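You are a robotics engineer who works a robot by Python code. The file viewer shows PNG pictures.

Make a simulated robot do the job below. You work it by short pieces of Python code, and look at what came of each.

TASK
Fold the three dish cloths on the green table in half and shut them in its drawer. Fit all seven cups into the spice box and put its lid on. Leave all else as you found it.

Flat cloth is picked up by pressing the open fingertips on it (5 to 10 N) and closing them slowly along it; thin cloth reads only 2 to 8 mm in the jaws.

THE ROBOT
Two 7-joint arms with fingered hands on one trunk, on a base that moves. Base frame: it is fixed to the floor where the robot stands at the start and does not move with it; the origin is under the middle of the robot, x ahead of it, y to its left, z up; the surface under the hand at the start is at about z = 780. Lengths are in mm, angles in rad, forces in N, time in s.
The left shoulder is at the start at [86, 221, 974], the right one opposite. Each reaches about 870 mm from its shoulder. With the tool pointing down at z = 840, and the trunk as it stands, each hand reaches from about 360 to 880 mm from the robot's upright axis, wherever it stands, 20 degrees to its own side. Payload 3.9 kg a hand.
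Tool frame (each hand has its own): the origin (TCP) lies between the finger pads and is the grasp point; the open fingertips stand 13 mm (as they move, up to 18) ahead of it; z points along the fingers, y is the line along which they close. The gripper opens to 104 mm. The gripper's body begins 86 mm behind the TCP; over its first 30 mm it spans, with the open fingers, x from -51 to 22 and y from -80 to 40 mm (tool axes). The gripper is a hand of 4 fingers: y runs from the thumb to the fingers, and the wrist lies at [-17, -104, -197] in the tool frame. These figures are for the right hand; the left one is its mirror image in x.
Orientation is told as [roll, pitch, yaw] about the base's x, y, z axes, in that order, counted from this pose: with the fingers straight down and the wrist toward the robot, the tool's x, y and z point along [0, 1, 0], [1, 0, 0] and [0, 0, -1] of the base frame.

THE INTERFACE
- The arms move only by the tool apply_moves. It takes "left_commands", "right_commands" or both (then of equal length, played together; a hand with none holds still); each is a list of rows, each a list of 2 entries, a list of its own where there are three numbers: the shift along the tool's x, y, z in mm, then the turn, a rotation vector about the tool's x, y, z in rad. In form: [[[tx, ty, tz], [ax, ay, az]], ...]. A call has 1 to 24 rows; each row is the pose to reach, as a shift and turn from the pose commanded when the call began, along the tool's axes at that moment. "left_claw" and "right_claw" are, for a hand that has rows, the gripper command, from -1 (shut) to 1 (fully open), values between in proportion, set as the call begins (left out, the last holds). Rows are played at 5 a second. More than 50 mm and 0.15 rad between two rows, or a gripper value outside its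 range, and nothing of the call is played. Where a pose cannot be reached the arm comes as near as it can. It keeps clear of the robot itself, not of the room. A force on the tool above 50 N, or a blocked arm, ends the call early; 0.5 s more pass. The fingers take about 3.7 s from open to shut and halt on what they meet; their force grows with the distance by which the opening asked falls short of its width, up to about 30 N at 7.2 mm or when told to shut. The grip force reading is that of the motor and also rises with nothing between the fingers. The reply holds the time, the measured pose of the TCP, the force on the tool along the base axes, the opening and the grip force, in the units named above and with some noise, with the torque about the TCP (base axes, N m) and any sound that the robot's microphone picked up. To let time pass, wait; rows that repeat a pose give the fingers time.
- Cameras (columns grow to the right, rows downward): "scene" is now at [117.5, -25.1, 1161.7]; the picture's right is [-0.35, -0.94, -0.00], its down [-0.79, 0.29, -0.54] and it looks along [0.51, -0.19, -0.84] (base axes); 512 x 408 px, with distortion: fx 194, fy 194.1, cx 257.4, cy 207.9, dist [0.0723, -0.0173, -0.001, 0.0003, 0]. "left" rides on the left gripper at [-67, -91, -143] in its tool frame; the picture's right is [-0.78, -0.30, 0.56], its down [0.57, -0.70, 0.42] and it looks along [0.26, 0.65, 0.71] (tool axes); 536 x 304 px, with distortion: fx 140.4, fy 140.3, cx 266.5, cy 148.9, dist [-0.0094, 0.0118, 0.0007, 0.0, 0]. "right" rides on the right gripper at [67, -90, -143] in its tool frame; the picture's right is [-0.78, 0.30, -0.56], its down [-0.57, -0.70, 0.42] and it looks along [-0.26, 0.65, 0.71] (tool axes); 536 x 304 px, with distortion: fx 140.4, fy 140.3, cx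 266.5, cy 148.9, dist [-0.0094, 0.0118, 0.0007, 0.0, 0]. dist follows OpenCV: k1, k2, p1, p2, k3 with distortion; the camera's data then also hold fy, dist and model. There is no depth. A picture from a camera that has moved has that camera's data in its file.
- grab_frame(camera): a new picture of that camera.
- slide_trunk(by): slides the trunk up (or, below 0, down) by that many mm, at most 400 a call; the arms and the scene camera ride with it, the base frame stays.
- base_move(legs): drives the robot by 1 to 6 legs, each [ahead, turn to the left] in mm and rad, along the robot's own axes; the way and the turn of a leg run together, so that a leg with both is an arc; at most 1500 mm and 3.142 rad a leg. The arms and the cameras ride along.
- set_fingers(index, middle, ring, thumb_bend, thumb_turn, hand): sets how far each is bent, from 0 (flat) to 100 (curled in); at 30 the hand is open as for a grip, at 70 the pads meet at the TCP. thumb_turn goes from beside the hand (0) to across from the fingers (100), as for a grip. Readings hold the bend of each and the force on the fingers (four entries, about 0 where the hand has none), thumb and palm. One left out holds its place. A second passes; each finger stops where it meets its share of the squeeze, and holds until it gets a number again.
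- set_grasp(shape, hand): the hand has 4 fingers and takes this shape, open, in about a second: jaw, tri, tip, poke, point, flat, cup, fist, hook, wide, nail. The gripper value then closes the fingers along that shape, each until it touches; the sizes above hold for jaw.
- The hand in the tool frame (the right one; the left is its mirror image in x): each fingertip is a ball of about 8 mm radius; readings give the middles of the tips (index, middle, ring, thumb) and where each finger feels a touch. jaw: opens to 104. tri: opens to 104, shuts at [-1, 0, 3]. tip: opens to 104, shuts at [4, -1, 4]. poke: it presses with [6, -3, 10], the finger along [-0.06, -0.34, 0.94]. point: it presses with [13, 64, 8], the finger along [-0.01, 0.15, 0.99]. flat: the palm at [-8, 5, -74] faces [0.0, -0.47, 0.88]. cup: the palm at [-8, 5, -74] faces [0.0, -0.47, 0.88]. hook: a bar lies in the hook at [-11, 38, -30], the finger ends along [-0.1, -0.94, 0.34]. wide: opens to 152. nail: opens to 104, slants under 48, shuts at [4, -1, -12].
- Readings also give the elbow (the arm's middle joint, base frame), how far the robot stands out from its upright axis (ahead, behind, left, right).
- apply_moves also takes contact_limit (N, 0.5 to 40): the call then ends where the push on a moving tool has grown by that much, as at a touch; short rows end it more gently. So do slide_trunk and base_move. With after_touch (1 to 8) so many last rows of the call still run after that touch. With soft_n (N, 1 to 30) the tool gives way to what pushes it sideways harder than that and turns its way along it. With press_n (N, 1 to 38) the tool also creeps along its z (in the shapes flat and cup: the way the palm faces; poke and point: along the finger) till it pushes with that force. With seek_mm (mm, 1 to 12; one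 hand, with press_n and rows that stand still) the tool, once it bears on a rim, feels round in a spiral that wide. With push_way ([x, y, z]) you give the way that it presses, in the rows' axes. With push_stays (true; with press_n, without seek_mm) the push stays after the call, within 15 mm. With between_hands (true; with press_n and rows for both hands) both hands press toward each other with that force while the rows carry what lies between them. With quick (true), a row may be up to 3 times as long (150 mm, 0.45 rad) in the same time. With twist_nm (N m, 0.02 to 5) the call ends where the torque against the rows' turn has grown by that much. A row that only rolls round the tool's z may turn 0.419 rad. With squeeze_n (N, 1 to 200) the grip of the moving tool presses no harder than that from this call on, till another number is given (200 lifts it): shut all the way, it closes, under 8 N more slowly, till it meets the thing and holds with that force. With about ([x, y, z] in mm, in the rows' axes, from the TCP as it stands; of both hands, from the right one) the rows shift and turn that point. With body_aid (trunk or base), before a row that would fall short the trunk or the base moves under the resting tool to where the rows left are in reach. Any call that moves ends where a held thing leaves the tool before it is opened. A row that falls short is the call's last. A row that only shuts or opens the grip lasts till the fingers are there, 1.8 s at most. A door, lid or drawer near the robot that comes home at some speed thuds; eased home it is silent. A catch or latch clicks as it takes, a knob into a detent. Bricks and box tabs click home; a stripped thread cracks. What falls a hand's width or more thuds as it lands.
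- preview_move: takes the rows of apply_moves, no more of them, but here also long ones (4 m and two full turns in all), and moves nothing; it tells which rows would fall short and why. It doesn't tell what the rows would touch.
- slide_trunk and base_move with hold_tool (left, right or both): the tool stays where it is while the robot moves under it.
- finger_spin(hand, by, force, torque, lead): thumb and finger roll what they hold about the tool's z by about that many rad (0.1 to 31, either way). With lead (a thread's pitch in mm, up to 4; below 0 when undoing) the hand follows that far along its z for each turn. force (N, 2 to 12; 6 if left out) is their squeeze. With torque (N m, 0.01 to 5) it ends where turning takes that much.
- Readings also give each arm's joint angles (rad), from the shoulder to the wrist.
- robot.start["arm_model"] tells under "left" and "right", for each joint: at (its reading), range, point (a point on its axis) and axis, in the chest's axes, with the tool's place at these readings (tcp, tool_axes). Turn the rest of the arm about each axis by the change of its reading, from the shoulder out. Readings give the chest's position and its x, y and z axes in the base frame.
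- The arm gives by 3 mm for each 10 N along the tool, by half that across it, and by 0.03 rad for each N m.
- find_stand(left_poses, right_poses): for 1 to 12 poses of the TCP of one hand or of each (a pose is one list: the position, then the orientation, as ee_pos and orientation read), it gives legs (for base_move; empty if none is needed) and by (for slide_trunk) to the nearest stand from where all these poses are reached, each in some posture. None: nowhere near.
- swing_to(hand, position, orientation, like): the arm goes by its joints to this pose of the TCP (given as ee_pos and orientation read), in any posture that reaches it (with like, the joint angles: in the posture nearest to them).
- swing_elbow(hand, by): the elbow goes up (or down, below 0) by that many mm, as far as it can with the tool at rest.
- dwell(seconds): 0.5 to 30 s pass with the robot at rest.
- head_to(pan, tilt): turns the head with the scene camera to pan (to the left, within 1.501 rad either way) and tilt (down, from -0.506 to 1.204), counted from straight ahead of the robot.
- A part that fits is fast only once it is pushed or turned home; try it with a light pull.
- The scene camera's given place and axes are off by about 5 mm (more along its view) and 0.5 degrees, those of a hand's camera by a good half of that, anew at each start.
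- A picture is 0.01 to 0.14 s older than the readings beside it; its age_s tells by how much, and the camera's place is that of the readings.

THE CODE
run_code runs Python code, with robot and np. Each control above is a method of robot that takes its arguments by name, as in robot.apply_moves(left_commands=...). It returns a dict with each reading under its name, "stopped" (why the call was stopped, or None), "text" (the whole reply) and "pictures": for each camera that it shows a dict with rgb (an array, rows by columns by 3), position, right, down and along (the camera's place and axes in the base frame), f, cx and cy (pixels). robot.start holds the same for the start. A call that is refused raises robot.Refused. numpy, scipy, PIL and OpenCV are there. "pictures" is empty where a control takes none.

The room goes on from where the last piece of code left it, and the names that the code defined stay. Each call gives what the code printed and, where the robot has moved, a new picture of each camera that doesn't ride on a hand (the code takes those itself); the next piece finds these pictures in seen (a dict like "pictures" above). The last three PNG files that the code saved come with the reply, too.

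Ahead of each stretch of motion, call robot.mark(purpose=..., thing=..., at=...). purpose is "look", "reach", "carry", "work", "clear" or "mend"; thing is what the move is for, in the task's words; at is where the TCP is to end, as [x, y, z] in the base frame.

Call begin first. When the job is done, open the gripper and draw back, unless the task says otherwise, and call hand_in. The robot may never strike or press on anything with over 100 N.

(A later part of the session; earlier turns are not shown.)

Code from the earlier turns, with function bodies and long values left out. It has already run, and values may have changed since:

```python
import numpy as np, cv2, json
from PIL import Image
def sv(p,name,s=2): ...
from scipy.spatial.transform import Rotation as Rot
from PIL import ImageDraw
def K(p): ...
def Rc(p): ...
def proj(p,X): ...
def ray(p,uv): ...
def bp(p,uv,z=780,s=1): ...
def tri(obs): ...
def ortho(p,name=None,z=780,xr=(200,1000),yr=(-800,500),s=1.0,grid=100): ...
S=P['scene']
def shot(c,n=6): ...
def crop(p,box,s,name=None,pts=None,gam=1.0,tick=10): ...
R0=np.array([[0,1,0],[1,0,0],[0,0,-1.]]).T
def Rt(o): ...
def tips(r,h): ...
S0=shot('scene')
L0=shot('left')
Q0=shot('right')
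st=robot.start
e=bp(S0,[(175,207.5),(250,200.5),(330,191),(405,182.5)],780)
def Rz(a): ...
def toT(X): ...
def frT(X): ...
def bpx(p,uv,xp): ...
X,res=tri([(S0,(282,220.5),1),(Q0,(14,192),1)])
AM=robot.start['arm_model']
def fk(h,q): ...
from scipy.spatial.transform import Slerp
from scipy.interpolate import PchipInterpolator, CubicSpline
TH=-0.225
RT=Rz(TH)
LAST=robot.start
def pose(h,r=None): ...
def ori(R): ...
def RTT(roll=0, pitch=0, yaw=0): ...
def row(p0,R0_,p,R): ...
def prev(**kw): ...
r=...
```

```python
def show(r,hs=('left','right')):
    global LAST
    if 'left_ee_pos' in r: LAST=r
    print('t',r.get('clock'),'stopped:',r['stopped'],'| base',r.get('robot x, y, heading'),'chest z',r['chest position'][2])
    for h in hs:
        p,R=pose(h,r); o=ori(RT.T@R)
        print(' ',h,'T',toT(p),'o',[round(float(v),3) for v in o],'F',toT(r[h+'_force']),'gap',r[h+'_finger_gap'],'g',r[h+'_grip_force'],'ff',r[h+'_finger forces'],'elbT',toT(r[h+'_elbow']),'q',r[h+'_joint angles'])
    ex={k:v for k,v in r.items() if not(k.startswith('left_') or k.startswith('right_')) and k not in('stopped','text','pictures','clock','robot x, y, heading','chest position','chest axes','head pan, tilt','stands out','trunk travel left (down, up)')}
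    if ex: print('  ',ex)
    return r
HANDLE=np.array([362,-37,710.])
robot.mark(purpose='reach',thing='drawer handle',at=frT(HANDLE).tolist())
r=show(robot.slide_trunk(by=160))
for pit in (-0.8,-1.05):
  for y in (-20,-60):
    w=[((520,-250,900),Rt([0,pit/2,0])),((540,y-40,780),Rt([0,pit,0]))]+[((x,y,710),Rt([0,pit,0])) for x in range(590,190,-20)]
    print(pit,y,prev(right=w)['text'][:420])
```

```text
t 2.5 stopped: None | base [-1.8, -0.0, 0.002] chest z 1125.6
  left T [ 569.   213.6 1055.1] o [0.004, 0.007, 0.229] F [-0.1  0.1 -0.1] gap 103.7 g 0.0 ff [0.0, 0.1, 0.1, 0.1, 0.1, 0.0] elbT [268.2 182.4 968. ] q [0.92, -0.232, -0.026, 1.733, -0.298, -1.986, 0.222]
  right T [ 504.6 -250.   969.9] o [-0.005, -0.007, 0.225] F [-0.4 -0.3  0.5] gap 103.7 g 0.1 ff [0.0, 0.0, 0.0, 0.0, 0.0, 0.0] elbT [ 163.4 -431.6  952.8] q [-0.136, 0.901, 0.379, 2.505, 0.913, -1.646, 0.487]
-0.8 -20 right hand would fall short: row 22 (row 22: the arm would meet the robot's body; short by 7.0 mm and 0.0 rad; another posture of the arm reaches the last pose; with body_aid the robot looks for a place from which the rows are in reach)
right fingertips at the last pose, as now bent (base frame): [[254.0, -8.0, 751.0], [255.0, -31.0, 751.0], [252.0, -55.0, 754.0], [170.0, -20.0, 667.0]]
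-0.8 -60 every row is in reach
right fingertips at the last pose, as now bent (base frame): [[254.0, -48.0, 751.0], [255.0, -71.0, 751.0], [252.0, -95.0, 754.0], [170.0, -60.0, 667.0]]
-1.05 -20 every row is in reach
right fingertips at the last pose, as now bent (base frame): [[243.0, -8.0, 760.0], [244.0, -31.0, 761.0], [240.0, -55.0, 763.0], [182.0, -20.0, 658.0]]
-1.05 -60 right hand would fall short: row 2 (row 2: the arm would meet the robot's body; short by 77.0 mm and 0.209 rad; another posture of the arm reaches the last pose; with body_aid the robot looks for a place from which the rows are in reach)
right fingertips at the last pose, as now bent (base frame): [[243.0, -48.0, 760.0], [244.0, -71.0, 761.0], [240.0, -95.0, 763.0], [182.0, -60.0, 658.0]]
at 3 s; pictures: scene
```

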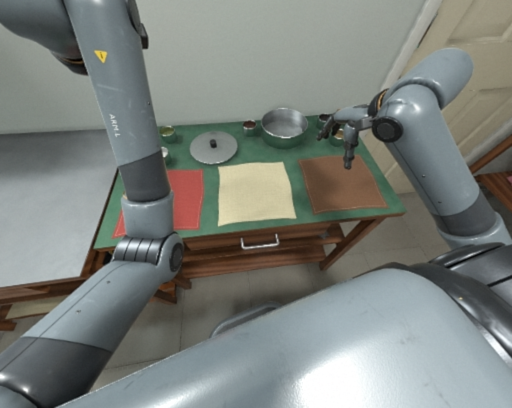

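```python
S1=shot('scene');Q1=shot('right');L1=shot('left')
r=show(robot.base_move(legs=[[-160,-0.227]]))
r=show(robot.head_to(pan=0.0,tilt=0.9))
S2=shot('scene');Q2=shot('right');L2=shot('left')
def orthoT(p,name=None,z=780,xr=(0,950),yr=(-600,520),s=1.2,grid=100,gam=1.0,pts=None):
    q=dict(p); q['position']=toT(p['position'])
    for k in('right','down','along'): q[k]=toT(p[k])
    if gam!=1: q['rgb']=(255*(p['rgb']/255.)**gam).astype(np.uint8)
    I=ortho(q,None,z,xr,yr,s,grid)
    if pts is not None:
        d=ImageDraw.Draw(I)
        for X in pts:
            u=(yr[1]-X[1])*s;v=(xr[1]-X[0])*s; d.ellipse([u-2,v-2,u+2,v+2],fill=(255,0,255))
    if name: I.save(name)
    return I
sv(S2,'a.png',3); orthoT(S1,'b.png'); sv(Q2,'c.png',3)
```

```text
t 5.5 stopped: None | base [-157.7, 23.2, -0.23] chest z 1126.0
  left T [ 444.6   61.6 1055.2] o [0.003, 0.009, -0.002] F [ 0.   0.  -0.1] gap 103.7 g 0.1 ff [0.1, 0.0, 0.0, 0.1, 0.1, 0.1] elbT [151.8 120.9 966.1] q [0.908, -0.143, -0.094, 1.754, -0.19, -2.011, 0.3]
  right T [ 277.4 -375.1  970.6] o [-0.007, -0.007, -0.005] F [-0.5 -0.3  0.3] gap 103.7 g 0.1 ff [0.1, 0.0, 0.0, 0.0, 0.0, 0.0] elbT [ -96.5 -474.6  954.1] q [-0.134, 0.902, 0.375, 2.505, 0.911, -1.646, 0.489]
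t 6.7 stopped: None | base [-157.7, 23.2, -0.23] chest z 1126.1
  left T [ 443.7   61.  1055.9] o [0.003, 0.007, -0.002] F [-0.2 -0.1  0.1] gap 103.7 g 0.0 ff [0.0, 0.0, 0.0, 0.0, 0.0, 0.0] elbT [151.8 120.9 966.1] q [0.908, -0.145, -0.094, 1.754, -0.19, -2.011, 0.3]
  right T [ 276.3 -375.4  970.8] o [-0.005, -0.009, -0.007] F [-0.5 -0.4  0.2] gap 103.7 g 0.0 ff [0.0, 0.0, 0.0, 0.0, 0.1, 0.1] elbT [ -96.5 -474.6  954.1] q [-0.134, 0.901, 0.375, 2.505, 0.911, -1.646, 0.489]
at 7 s; pictures: scene, a.png, b.png, c.png
```

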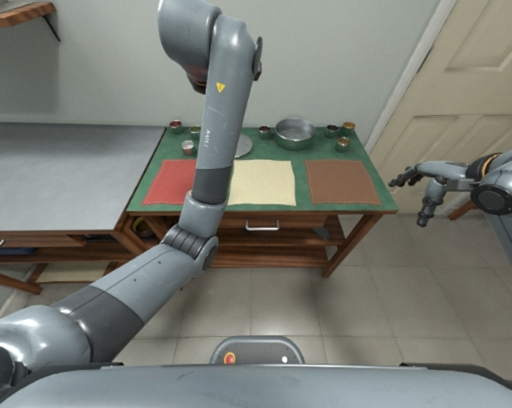

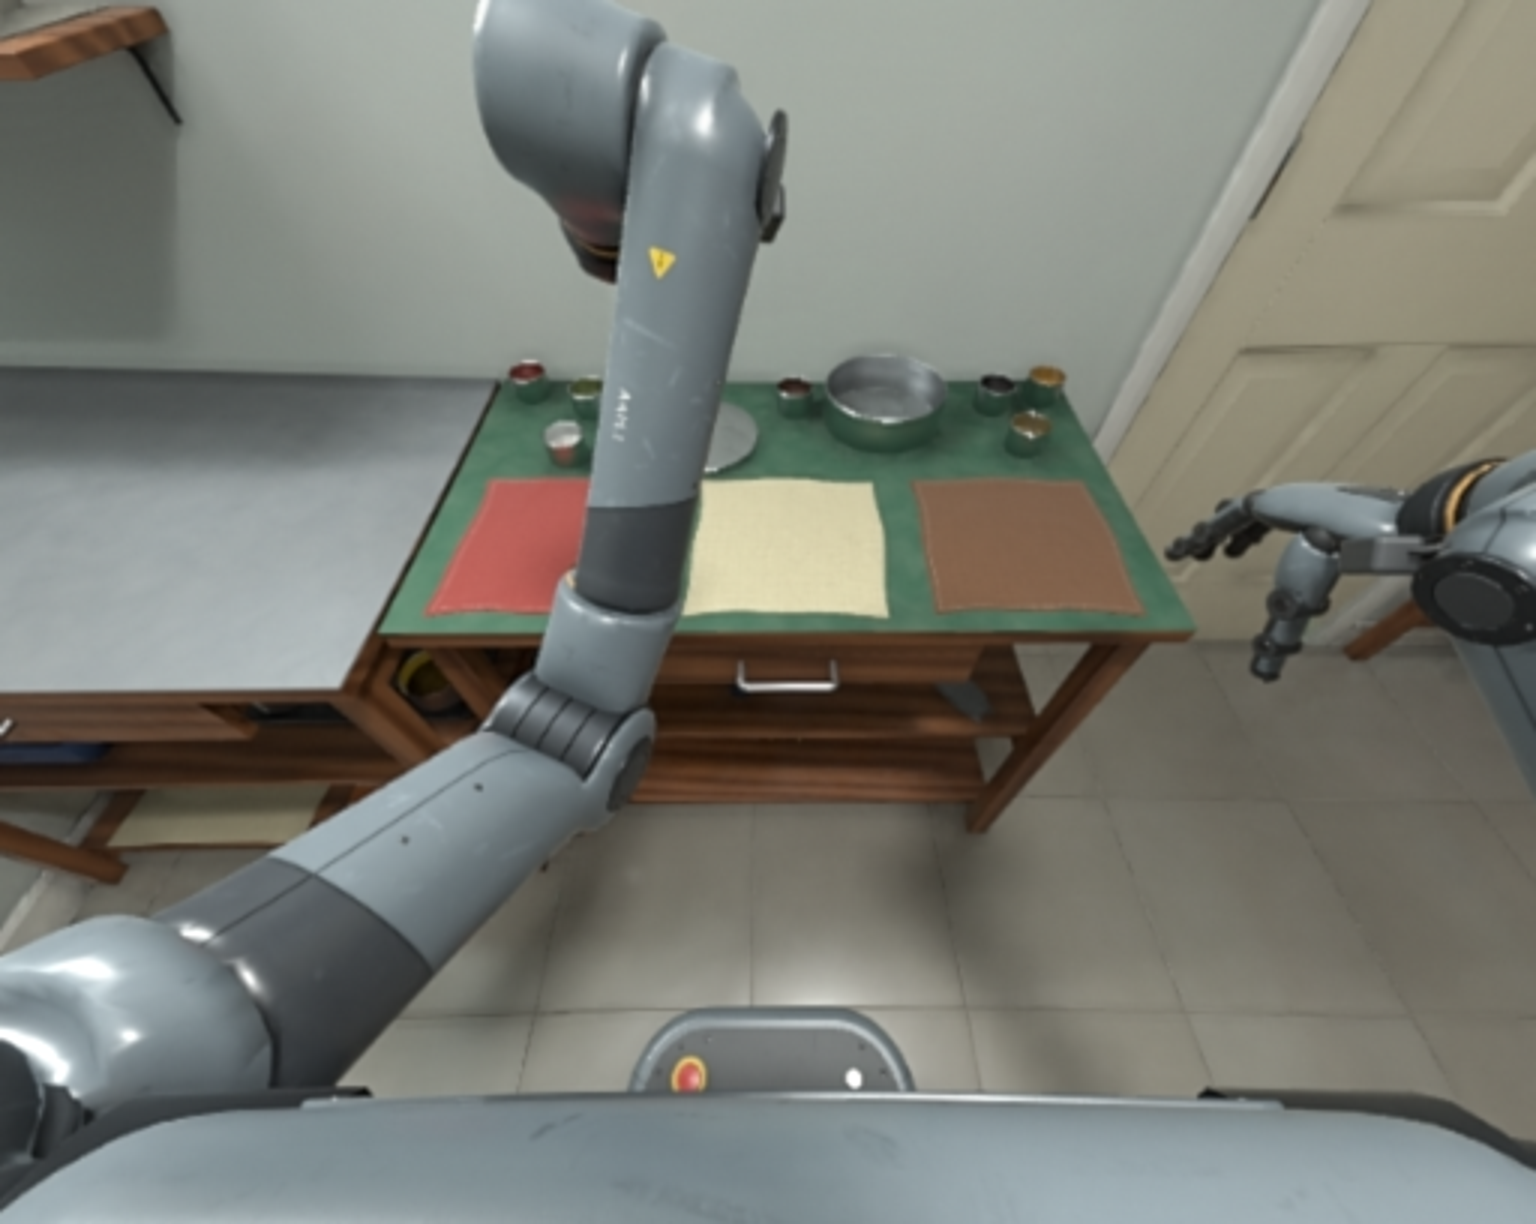

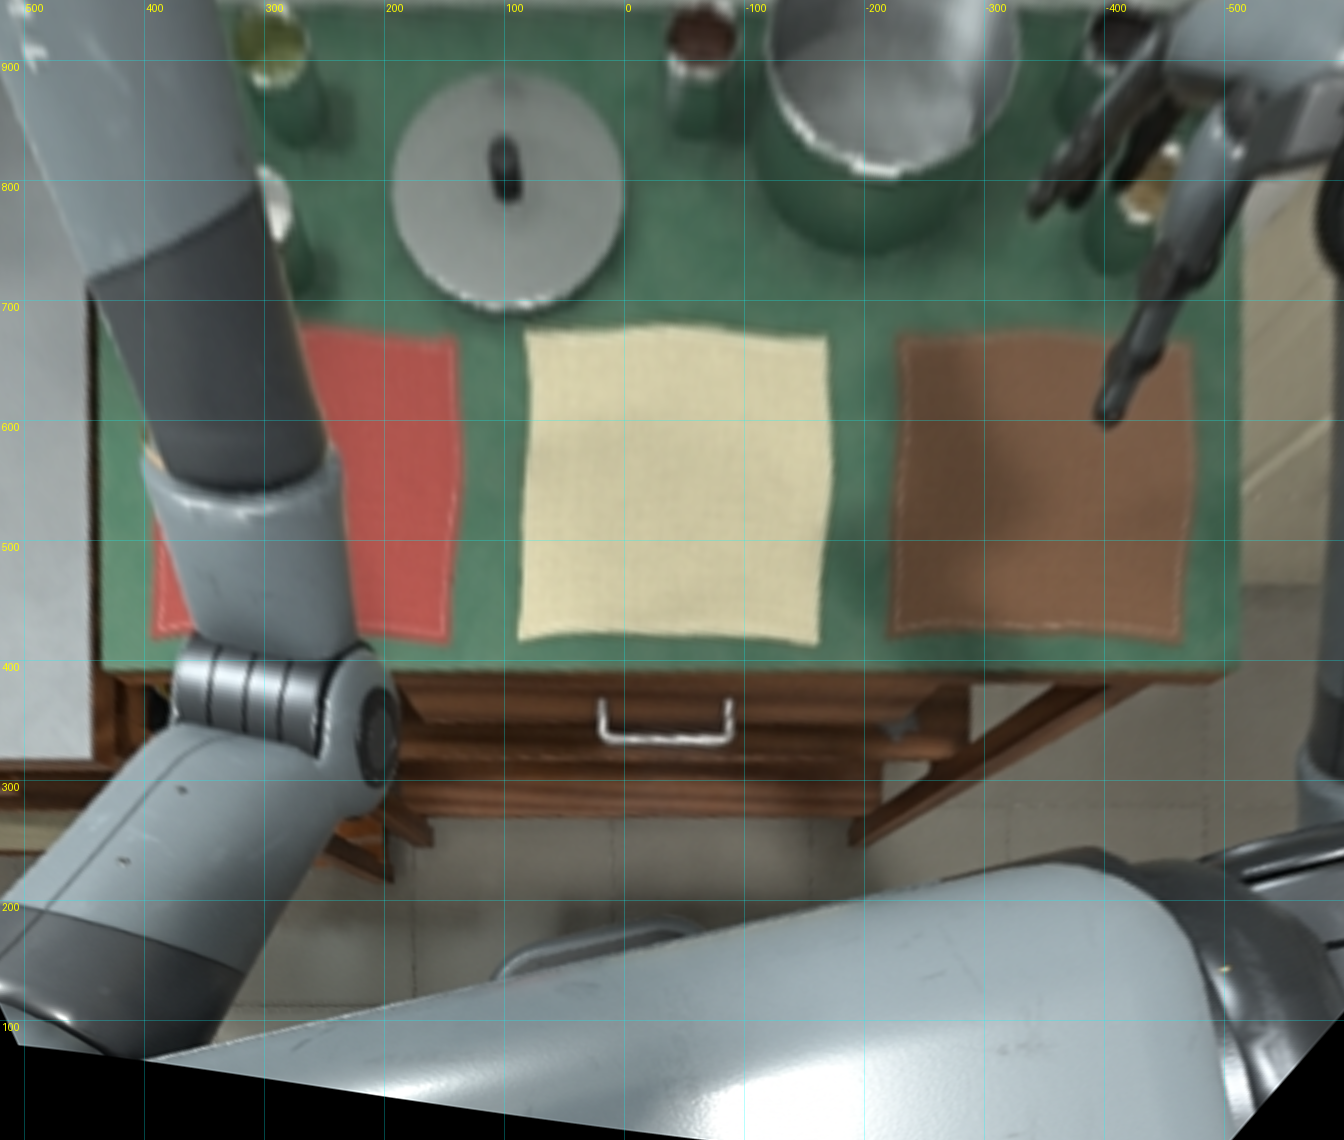

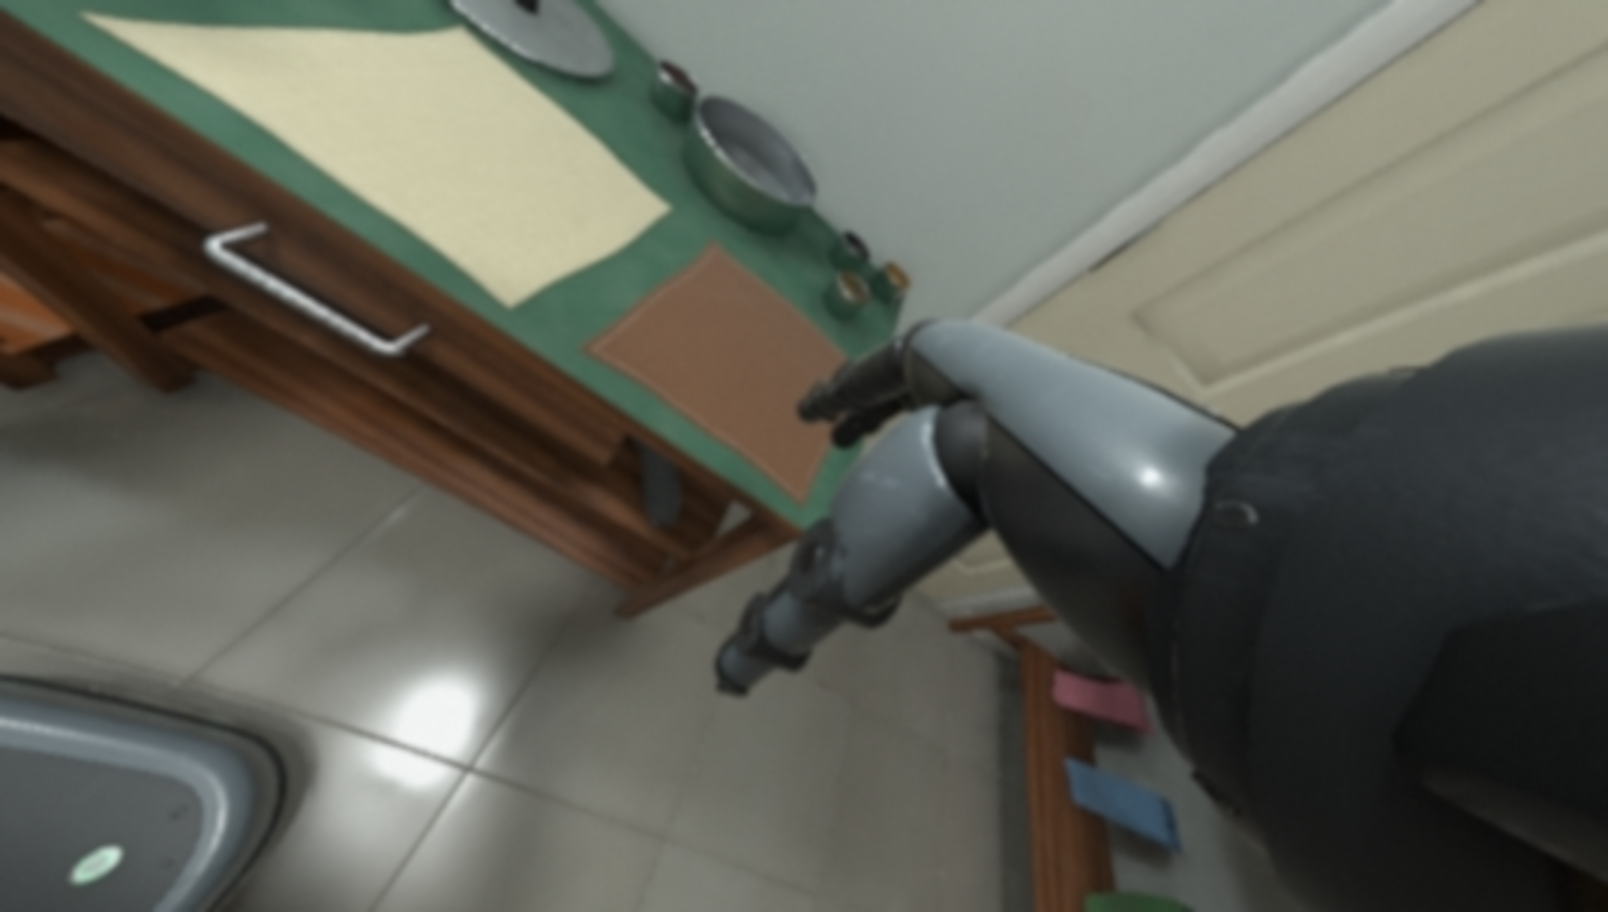

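```python
CORN={'rNL':(417,395),'rNR':(412,146),'rFR':(666,140),'rFL':(670,394),'yNL':(416,89),'yNR':(413,-161),'yFR':(667,-167),'yFL':(673,84),'bNL':(419,-218),'bNR':(415,-464),'bFR':(665,-472),'bFL':(670,-226)}
def patches(items,name,half=10,s=8,ncol=8,gam=0.8):
    # items: (label,pic,uv)
    W=(2*half+1)*s; n=len(items); nr=(n+ncol-1)//ncol
    I=Image.new('RGB',(ncol*(W+4),nr*(W+16)),(0,0,0)); d=ImageDraw.Draw(I)
    for i,(lab,p,uv) in enumerate(items):
        a=cv2.getRectSubPix(p['rgb'],(2*half+1,2*half+1),(float(uv[0]),float(uv[1])))
        a=(255*(a/255.)**gam).astype(np.uint8)
        a=cv2.resize(a,None,fx=s,fy=s,interpolation=cv2.INTER_CUBIC)
        x=(i%ncol)*(W+4);y=(i//ncol)*(W+16)
        I.paste(Image.fromarray(a),(x,y+14)); d.text((x,y+1),f'{lab} {uv[0]:.1f},{uv[1]:.1f}',fill=(255,255,0))
        cx,cy=x+W/2,y+14+W/2; d.ellipse([cx-1.5,cy-1.5,cx+1.5,cy+1.5],fill=(255,0,255))
    I.save(name)
def refine_corner(p,uv,w=4):
    a=p['rgb'].astype(np.float32); g=a[...,0]-0.7*a[...,1]
    g=cv2.GaussianBlur(g,(0,0),0.5)
    c=np.array([[uv]],np.float32)
    c=cv2.cornerSubPix(g,c,(w,w),(-1,-1),(3,50,0.001)); return c[0,0].astype(float)
PICS={'S0':S0,'S1':S1,'S2':S2,'Q0':Q0,'Q1':Q1,'Q2':Q2,'L0':L0,'L1':L1,'L2':L2}
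items=[];cand={}
for n,p in PICS.items():
    for k,(x,y) in CORN.items():
        uv=proj(p,frT([x,y,781]))[0]
        H,W=p['rgb'].shape[:2]
        if np.isnan(uv).any() or not(8<uv[0]<W-8 and 8<uv[1]<H-8): continue
        u=refine_corner(p,uv,5); u=refine_corner(p,u,4)
        cand[n,k]=u; items.append((n+k,p,u))
print(len(items))
patches(items,'a.png',half=9,s=6,ncol=12)
crop(Q2,(50,60,220,170),8,'b.png',gam=0.7)
crop(S2,(220,195,340,245),12,'c.png',gam=0.7)
```

```text
77
at 7 s; pictures: a.png, b.png, c.png
```

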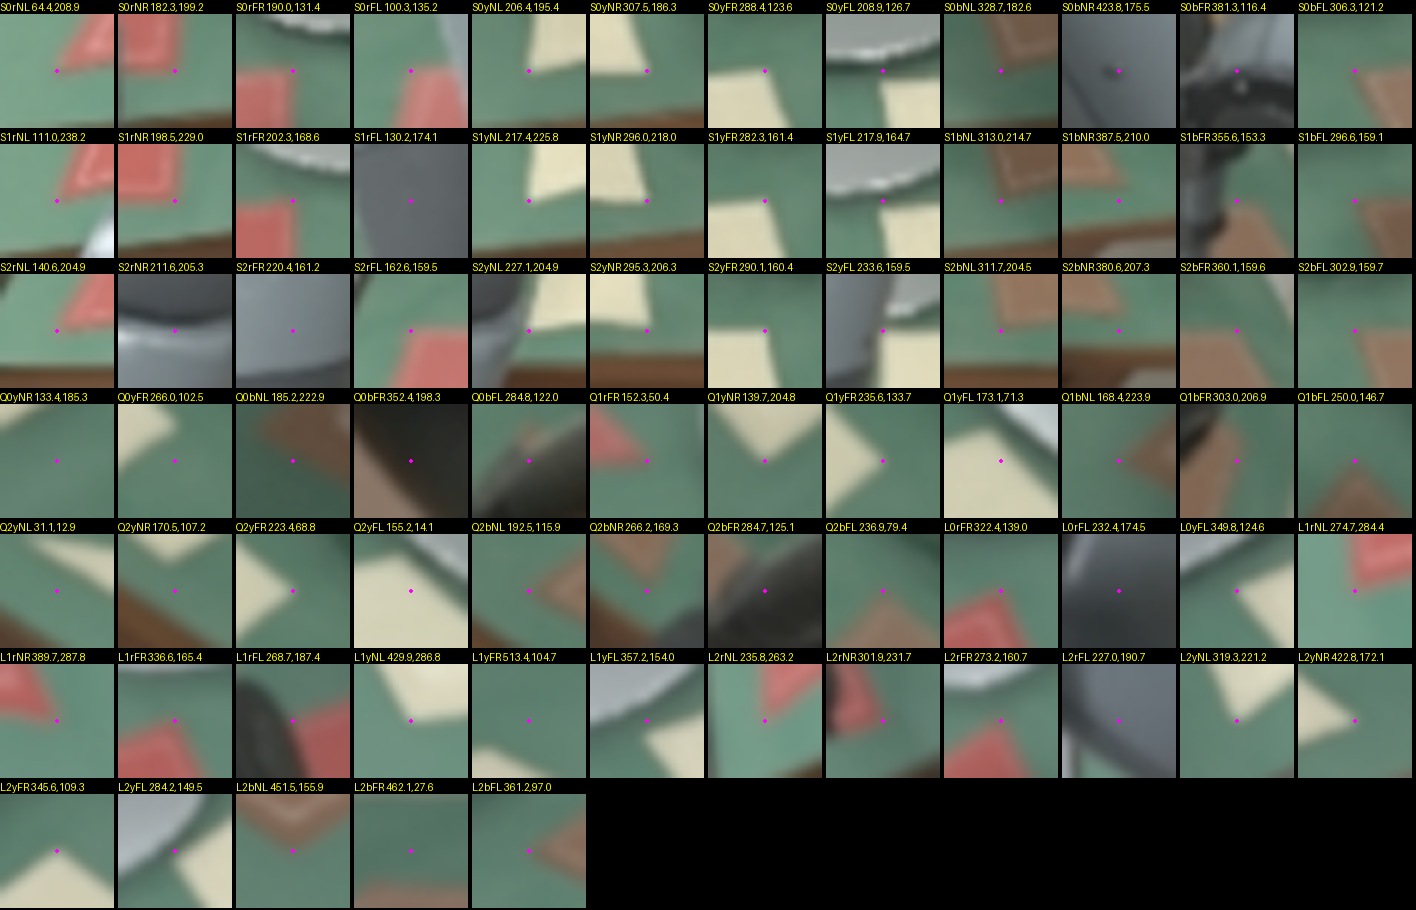

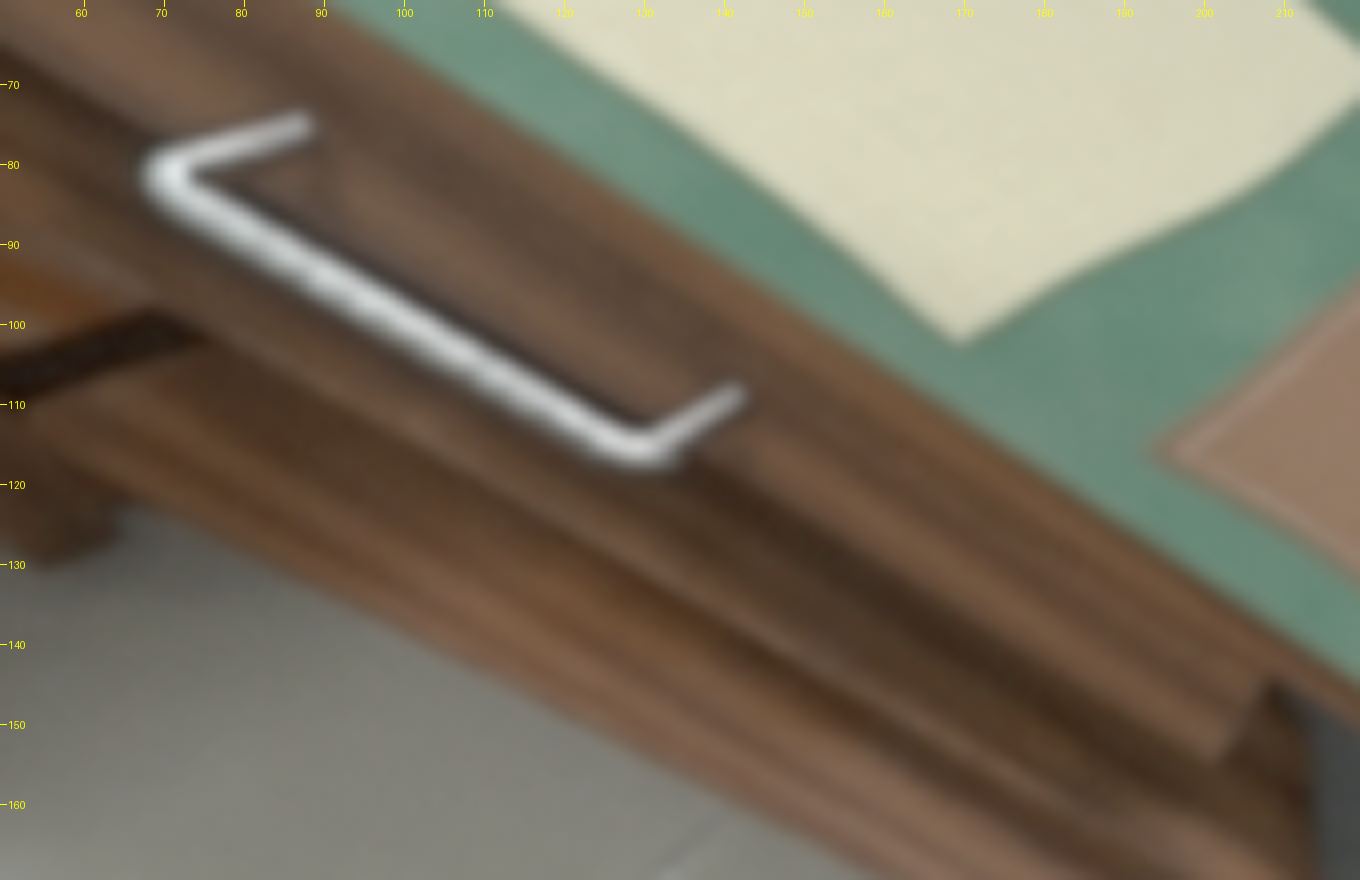

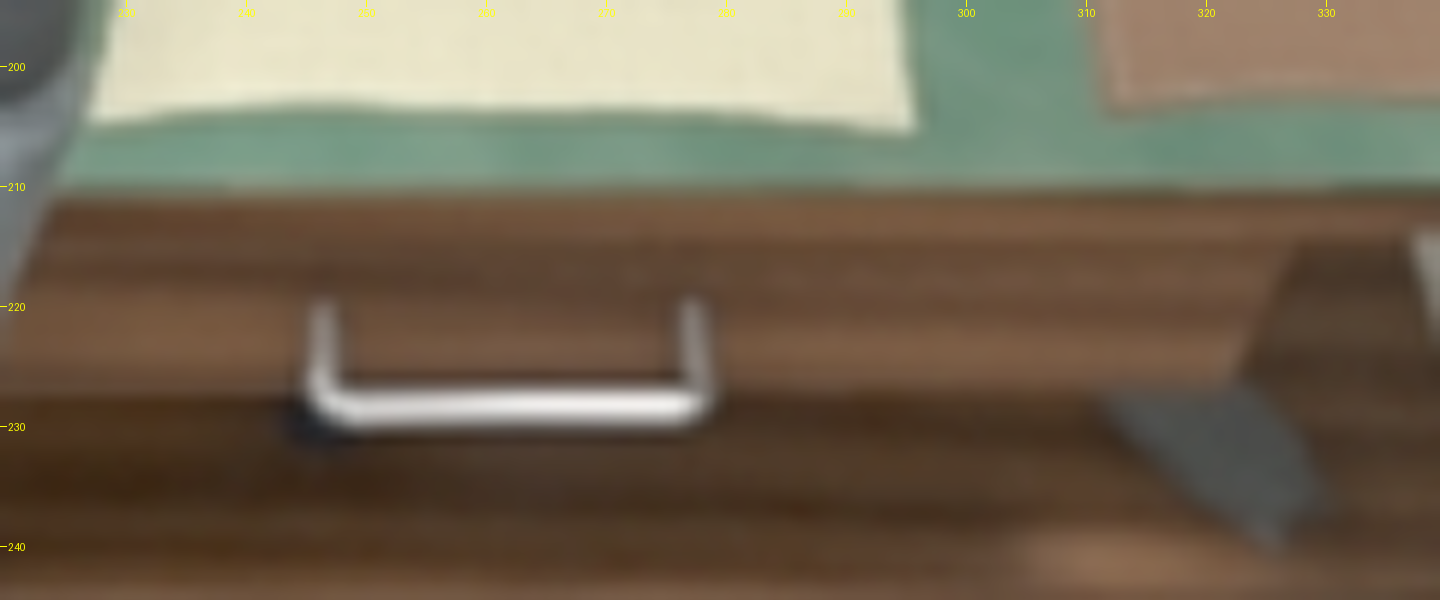

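```python
from scipy.optimize import least_squares
OBS={}
good='S0rNL S0rNR S0rFR S0rFL S0yNL S0yNR S0yFR S0bNL S0bFL S1rNL S1rNR S1yNL S1yNR S1yFR S1bNL S1bFL S2rNL S2rFL S2yNL S2yFR S2bNL S2bFL Q1rFR Q1yNR Q1yFR Q1bNL Q2yFR Q2bNL Q2bFL L0rFR L0yFL L1rNL L1rNR L1rFR L1yNL L2rNL L2rNR L2rFR L2yNL L2yNR L2yFR L2yFL L2bNL L2bFL'.split()
for g in good: OBS[g[:2],g[2:]]=cand[g[:2],g[2:]]
OBS['S0','yFL']=(208.7,128.5);OBS['S1','yFL']=(217.5,166);OBS['S1','rFR']=(202.8,169);OBS['S1','bNR']=(389,207.7);OBS['S2','bNR']=(381.5,204.7);OBS['S2','yNR']=(296,205.6)
OBS['Q0','yNR']=(123.8,180.4);OBS['Q0','yFR']=(266.6,96.3);OBS['Q0','bNL']=(178.8,217.7)
OBS['Q1','yFL']=(171.8,65.8);OBS['Q2','yFL']=(153.5,8.3);OBS['Q2','yNR']=(169.6,103);OBS['Q2','bNR']=(267.2,168.3);OBS['Q2','yNL']=(26,4)
OBS['L1','yFL']=(349.3,156.7)
OBS['S0','hL']=(237.7,214.5);OBS['S0','hR']=(280.7,209.5);OBS['S2','hL']=(246.3,220.2);OBS['S2','hR']=(277.1,220);OBS['Q2','hL']=(87.3,75);OBS['Q2','hR']=(141.5,108.8)
OBS['S0','cL']=(238.5,226.2);OBS['S0','cR']=(283.3,221);OBS['S2','cL']=(246,228.8);OBS['S2','cR']=(278.2,228.3);OBS['Q2','cL']=(67,81.5);OBS['Q2','cR']=(130,118.3)
OBS['S2','dBR']=(322,226.7);OBS['Q2','dBR']=(201.5,155);OBS['S0','dBR']=(338,211)
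PT0={k:np.array([x,y,781.]) for k,(x,y) in CORN.items() if k!='bFR'}
PT0.update(hL=np.array([395,22,710.]),hR=np.array([395,-96,710.]),cL=np.array([360,22,710.]),cR=np.array([360,-96,710.]),dBR=np.array([395,-270,670.]))
def adj(p,v):
    R=Rc(p); q=dict(p); q['position']=p['position']+v[:3]@R
    R2=Rot.from_rotvec(v[3:6]).as_matrix().T@R
    q['right'],q['down'],q['along']=R2; return q
def BA(OBS,PT0,PICS,extra=None,verbose=True):
    names=sorted({n for n,k in OBS}); ks=sorted({k for n,k in OBS})
    def un(x):
        M={c:x[6*i:6*i+6]*np.array([1,1,1,.01,.01,.01]) for i,c in enumerate('SQL')}; o=18
        D={n:x[o+6*i:o+6*i+6]*np.array([1,1,1,.01,.01,.01]) for i,n in enumerate(names)}; o+=6*len(names)
        Pp={k:PT0[k]+x[o+3*i:o+3*i+3] for i,k in enumerate(ks)}
        return M,D,Pp
    def f(x):
        M,D,Pp=un(x); res=[]
        for n in names:
            q=adj(PICS[n],M[n[0]]+D[n]); kk=[k for m,k in OBS if m==n]
            res.append(np.nan_to_num((proj(q,frT(np.array([Pp[k] for k in kk])))-np.array([OBS[n,k] for k in kk])).ravel()/0.6,nan=50))
        for c in 'SQL': res.append(M[c]/(np.array([4,4,7,.009,.009,.009])*(1 if c=='S' else .7)))
        for n in names: res.append(D[n]/(np.array([1,1,1,.002,.002,.002])*(1 if n[0]=='S' else 2)))
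        zs=np.array([Pp[k][2] for k in ks if k in CORN]); res.append((zs-zs.mean())/0.5); res.append([(zs.mean()-782)/3])
        if extra: res.append(extra(Pp,M))
        return np.concatenate(res)
    s=least_squares(f,np.zeros(18+6*len(names)+3*len(ks)),loss='soft_l1',f_scale=2)
    M,D,Pp=un(s.x)
    if verbose:
        for c in M: print(c,M[c][:3],np.degrees(M[c][3:]).round(2).tolist())
        for k in Pp: print(k,Pp[k])
        for (n,k),uv in OBS.items():
            e=proj(adj(PICS[n],M[n[0]]+D[n]),frT(Pp[k]))[0]-uv
            if np.linalg.norm(e)>1.2: print('res',n,k,e)
    return M,D,Pp
MNT,DD,PP=BA(OBS,PT0,PICS,extra=lambda P_,M:[(P_['hL'][2]-P_['cL'][2]),(P_['hR'][2]-P_['cR'][2]),(P_['hL'][2]-P_['hR'][2])])
```

```text
S [-2.  -1.6  1.4] [-0.19, -0.16, -0.36]
Q [-1.9  3.6  4.2] [-0.35, -0.35, -0.11]
L [-1.1 -1.2 -4.3] [0.1, 0.04, -0.16]
bFL [ 668.4 -218.6  783.2]
bNL [ 416.5 -212.4  783.2]
bNR [ 414.6 -458.   783.1]
cL [363.1  24.  702.8]
cR [364.2 -97.7 702.6]
dBR [ 405.4 -280.7  650.9]
hL [400.4  24.9 703. ]
hR [401.  -94.9 703. ]
rFL [665.5 392.7 783.1]
rFR [661.1 142.2 783.1]
rNL [412.8 395.1 783.1]
rNR [409.9 147.2 783.1]
yFL [669.2  88.  783.1]
yFR [ 664.7 -161.6  783.2]
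yNL [414.   90.9 783.3]
yNR [ 411.5 -157.   783. ]
res L2 yFL [-0.5  1.4]
res L1 yFL [ 6.  -0.6]
at 7 s; pictures: none, as the robot has not moved
```

```python
def cam(c,n=5):
    p=shot(c,n); q=adj(p,MNT[{'scene':'S','right':'Q','left':'L'}[c]]); q['raw']=p; return q
def W(p,roll=0,pitch=0,yaw=0): return (frT(np.array(p,float)),RTT(roll,pitch,yaw))
def claw(gap): return float(np.clip(-1+2*gap/104.,-1,1))
def curve(h,wps,start=None,lin=False):
    p0,r0=start or pose(h)
    Ps=np.array([p0]+[w[0] for w in wps]); Rs=[r0]+[w[1] for w in wps]
    ang=[Rot.from_matrix(Rs[i].T@Rs[i+1]).magnitude() for i in range(len(wps))]
    d=np.maximum(np.maximum(np.linalg.norm(np.diff(Ps,axis=0),axis=1),np.array(ang)*320),1e-3)
    return Ps,Rs,d
def plan(v=40,n=None,lin=False,ease=(1,1),starts={},**kw):
    # kw: hand -> waypoints; both hands pass their i-th waypoint together
    C={h:curve(h,w,starts.get(h)) for h,w in kw.items()}
    same=len({len(c[2]) for c in C.values()})==1
    if same: dd=np.max([c[2] for c in C.values()],0)
    L=dd.sum() if same else max(c[2].sum() for c in C.values())
    auto=n is None
    if auto: n=max(2,int(np.ceil(L/v))+int(ease[0])+int(ease[1]))
    while True:
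        w=np.ones(n)
        if ease[0] and n>2: w[0]*=.35; w[1]*=.75
        if ease[1] and n>2: w[-1]*=.3; w[-2]*=.7
        s=np.cumsum(w)/w.sum(); out={}; ok=True
        for h,(Ps,Rs,d) in C.items():
            k=np.r_[0,np.cumsum(dd if same else d)]; k=k/k[-1]
            pp=np.array([np.interp(s,k,Ps[:,j]) for j in range(3)]).T if (lin or len(k)==2) else PchipInterpolator(k,Ps)(s)
            rr=Slerp(k,Rot.from_matrix(np.array(Rs)))(np.clip(s,0,1)).as_matrix()
            out[h]=list(zip(pp,rr))
            a=[(Ps[0],Rs[0])]+out[h]
            for i in range(n):
                if np.linalg.norm(a[i+1][0]-a[i][0])>48 or Rot.from_matrix(a[i][1].T@a[i+1][1]).magnitude()>0.145: ok=False
        if ok: return out
        n+=1
def rows(pl,i0=0,i1=None):
    a={}
    for h,w in pl.items():
        p0,r0=pose(h); a[h+'_commands']=[row(p0,r0,p,R) for p,R in w[i0:i1]]
    return a
def pv(pl):
    n=len(next(iter(pl.values())))
    if n>24:
        idx=np.unique(np.linspace(0,n-1,24).round().astype(int)); pl={h:[w[i] for i in idx] for h,w in pl.items()}
    t=robot.preview_move(**rows(pl))['text']
    t=' | '.join(l for l in t.split('\n') if 'fingertips' not in l); print('preview',n,t); return 'fall short' not in t
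def run(pl,hs=None,**kw):
    n=len(next(iter(pl.values()))); m=int(np.ceil(n/24)); k=int(np.ceil(n/m))
    for i in range(0,n,k):
        r=robot.apply_moves(**rows(pl,i,i+k),**kw); show(r,hs or tuple(pl))
        kw={a:b for a,b in kw.items() if not a.endswith('_claw')}
        if r['stopped']: break
    return r
def cat(*pls): return {h:sum([p[h] for p in pls],[]) for h in pls[0]}
def endof(pl): return {h:w[-1] for h,w in pl.items()}
PIT=-1.15; zt=toT(RTT(0,PIT,0)[:,2]); print(zt*100)
BAR=np.array([363.5,-30,703.])
p1=plan(right=[W((290,-170,830),0,-0.65,0),W(BAR-50*zt,0,PIT,0)])
p2=plan(right=[W(BAR+4*zt,0,PIT,0)],starts=endof(p1),v=20)
p3=plan(right=[W(BAR+4*zt-[290,0,0],0,PIT,0)],starts=endof(p2),v=30)
pv(p1);pv(cat(p1,p2,p3))
```

```text
[ 91.3   0.  -40.8]
preview 13 right hand would fall short: row 2, 3, 4, 5, 6, 7, 8, 9, 10, 11, 12, 13 (row 2: the arm would meet the robot's body; short by 4.0 mm and 0.017 rad; another posture of the arm reaches the last pose; with body_aid the robot looks for a place from which the rows are in reach)
preview 30 right hand would fall short: row 2, 3, 4, 5, 6, 7, 8, 9, 10, 11, 12, 13, 14, 15, 16, 17, 18, 19, 20, 21, 22, 23, 24 (row 2: the arm would meet the robot's body; short by 4.0 mm and 0.017 rad; another posture of the arm reaches the last pose; with body_aid the robot looks for a place from which the rows are in reach)
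at 7 s; pictures: scene
```

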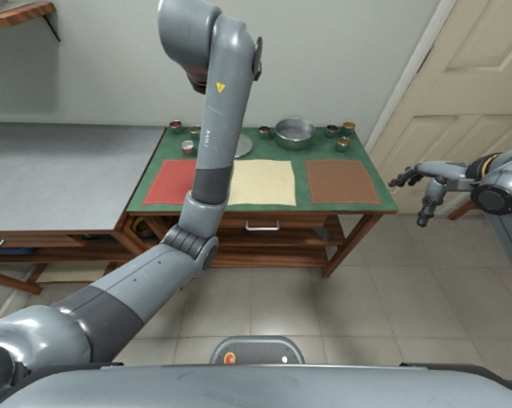

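```python
for via in ([W((315,-330,865),0,-0.15,0),W((305,-170,780),0,-0.65,0)],[W((330,-290,860),0,-0.3,0),W((310,-130,775),0,-0.8,0)],[W((320,-250,830),0,-0.4,0)]):
    p1=plan(right=via+[W(BAR-50*zt,0,PIT,0)])
    p2=plan(right=[W(BAR+4*zt,0,PIT,0)],starts=endof(p1),v=20)
    p3=plan(right=[W(BAR+4*zt-[290,0,0],0,PIT,0)],starts=endof(p2),v=30)
    pv(p1);pv(cat(p1,p2,p3))
```

```text
preview 14 every row is in reach
preview 31 every row is in reach
preview 14 every row is in reach
preview 31 every row is in reach
preview 13 right hand would fall short: row 9 (row 9: the arm would meet the robot's body; short by 24.0 mm and 0.07 rad; another posture of the arm reaches the last pose; with body_aid the robot looks for a place from which the rows are in reach)
preview 30 right hand would fall short: row 7 (row 7: the arm would meet the robot's body; short by 24.0 mm and 0.07 rad; another posture of the arm reaches the last pose; with body_aid the robot looks for a place from which the rows are in reach)
at 7 s; pictures: scene
```

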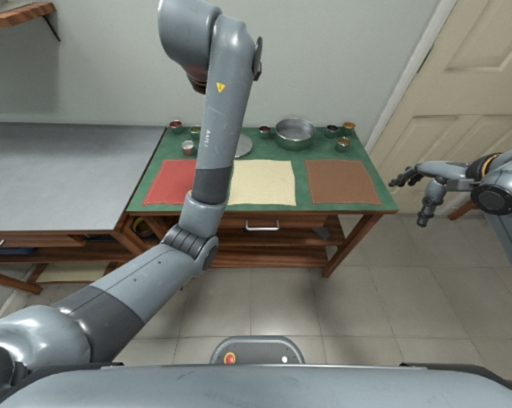

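```python
p1=plan(right=[W((315,-330,865),0,-0.15,0),W((305,-170,780),0,-0.65,0),W(BAR-50*zt,0,PIT,0)])
robot.mark(purpose='reach',thing='drawer handle',at=frT(BAR+4*zt).tolist())
r=run(p1,right_claw=claw(42))
print(r['right_fingertips'])
Q3=cam('right')
hp=frT(np.array([PP[k] for k in('hL','cL','cR','hR')]))
crop(Q3,(100,40,400,260),5,'a.png',pts=np.r_[hp,tips(r,'right')],gam=0.7)
```

```text
t 10.3 stopped: None | base [-157.7, 23.2, -0.23] chest z 1125.6
  right T [317.  -29.9 723.2] o [0.0, -1.148, 0.0] F [-0.8 -0.1  2.4] gap 41.4 g 0.0 ff [0.1, 0.0, 0.0, 0.1, 0.0, 0.0] elbT [-124.8 -275.8  839. ] q [-0.188, 0.192, -0.735, 1.393, -2.25, -0.942, 2.356]
   {"right joints allow a turn about the tool's z of": [0.698, -5.411]}
[[9.0, 29.1, 3.7], [-11.1, 28.1, 4.1], [-32.3, 28.7, 1.3], [-0.4, -30.7, 3.1]]
at 10 s; pictures: scene, a.png
```

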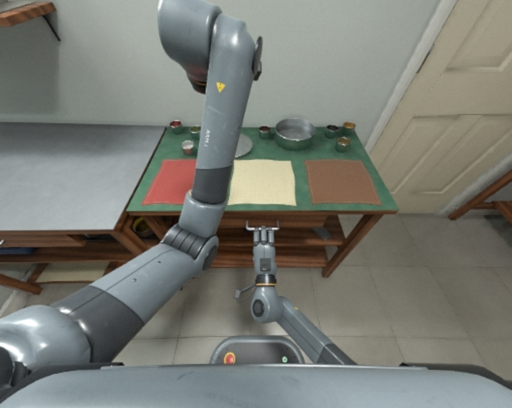

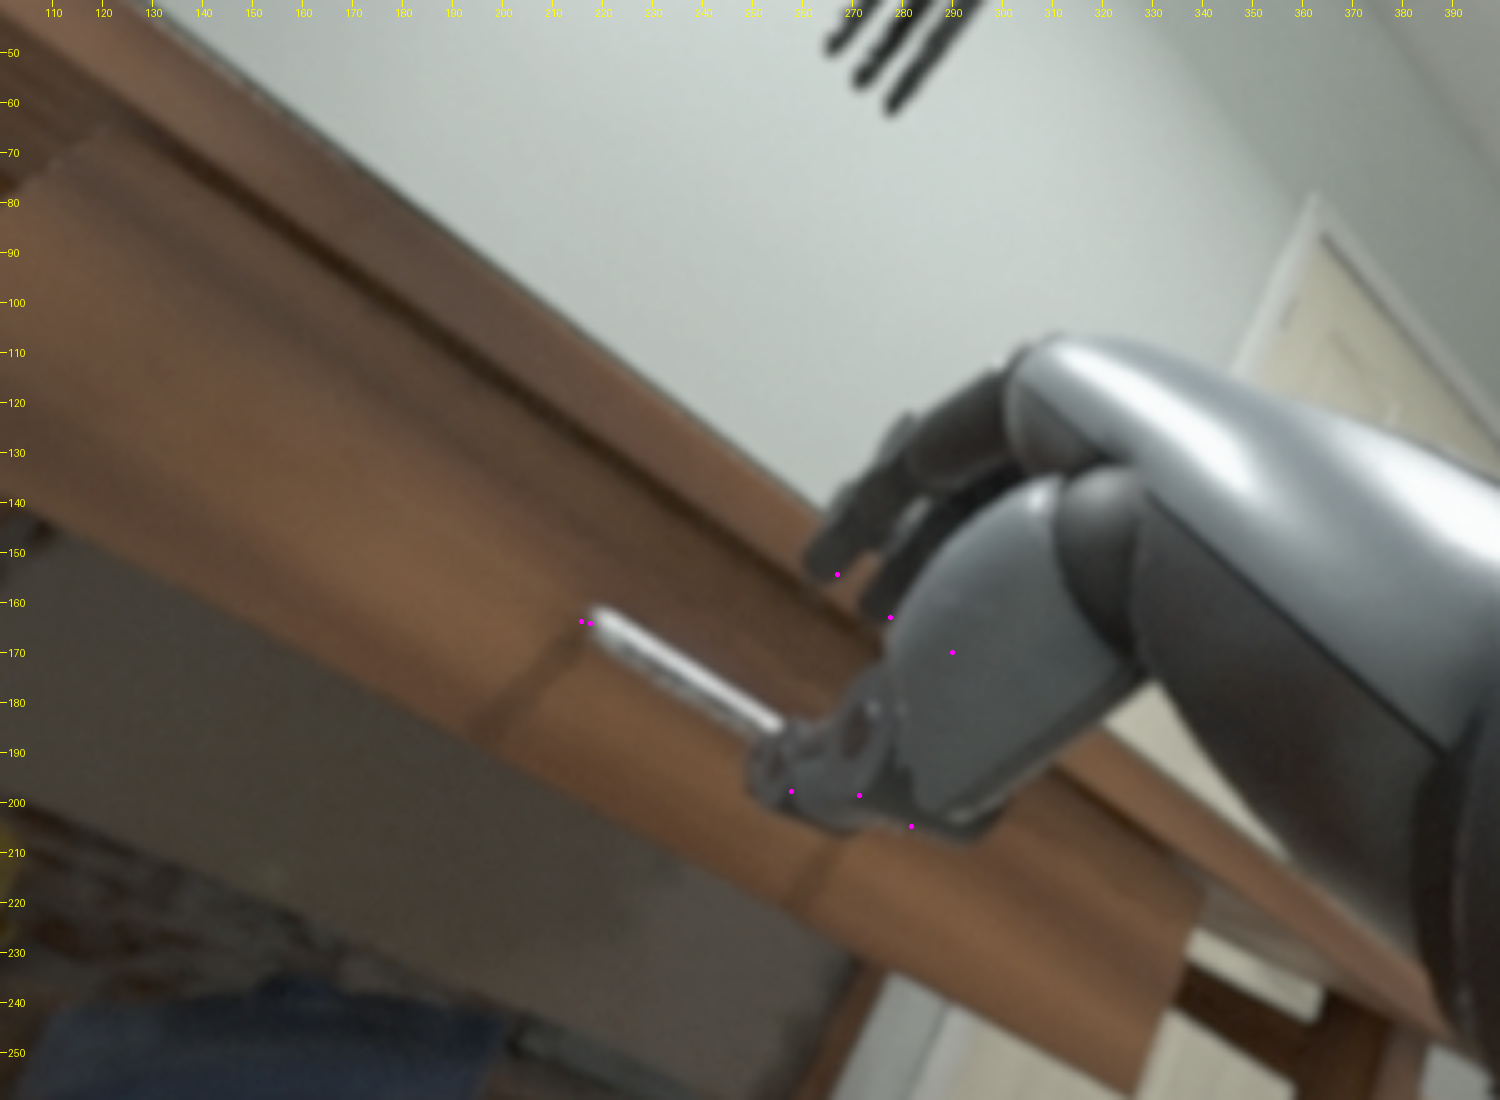

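```python
def hold(hs,n=1,**kw):
    a={h+'_commands':[[[0,0,0],[0,0,0]]]*n for h in hs}
    return show(robot.apply_moves(**a,**kw),hs)
r=run(plan(right=[W(BAR+4*zt,0,PIT,0)],v=20))
r=hold(['right'],1,right_claw=-1)
print(r['right_fingertips'],r['text'][-600:])
Q=cam('right'); crop(Q,(150,80,350,240),6,'a.png',gam=0.7)
```

```text
t 11.7 stopped: None | base [-157.7, 23.2, -0.23] chest z 1125.6
  right T [367.7 -30.2 701.3] o [-0.0, -1.15, -0.002] F [-0.4 -0.2  2.2] gap 41.4 g 0.0 ff [0.1, 0.0, 0.1, 0.0, 0.0, 0.1] elbT [ -75.3 -262.5  836.2] q [-0.03, 0.141, -0.702, 1.185, -2.236, -0.955, 2.435]
   {"right joints allow a turn about the tool's z of": [0.698, -6.109]}
t 14.0 stopped: None | base [-157.7, 23.2, -0.23] chest z 1125.2
  right T [368.5 -30.7 696.2] o [-0.009, -1.141, 0.006] F [ 2.2  0.5 -1.1] gap 1.4 g 30.0 ff [0.5, 0.1, 3.0, 0.0, 25.2, 0.0] elbT [ -74.4 -262.2  836.1] q [-0.026, 0.14, -0.702, 1.171, -2.236, -0.955, 2.44]
   {"right joints allow a turn about the tool's z of": [0.698, -6.109]}
[[6.7, 2.5, 1.5], [-10.8, 2.3, 0.8], [-29.8, 3.7, -1.5], [-1.1, -5.5, 1.1]]  [-10.8, 2.3, 0.8], [-29.8, 3.7, -1.5], [-1.1, -5.5, 1.1]]
right_touch: [[8.2, 5.4, -10.8], -, [-30.4, 2.5, -7.4], [0.3, -2.6, -4.5]]
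right_joint angles: [-0.026, 0.14, -0.702, 1.171, -2.236, -0.955, 2.44]
right_elbow: [-131.0, -239.0, 836.1]
right joints allow a turn about the tool's z of: [0.698, -6.109]
trunk travel left (down, up): [-579.0, 361.0]
robot x, y, heading: [-157.7, 23.2, -0.23]
stands out: [680.0, 240.0, 300.0, 320.0]
chest position: [-156.5, 17.8, 1125.2]
chest axes: [[0.9736, -0.2284, -0.0015], [0.2284, 0.9736, -0.0001], [0.0014, -0.0003, 1.0]]
head pan, tilt: [-0.002, 0.902]
at 14 s; pictures: scene, a.png
```

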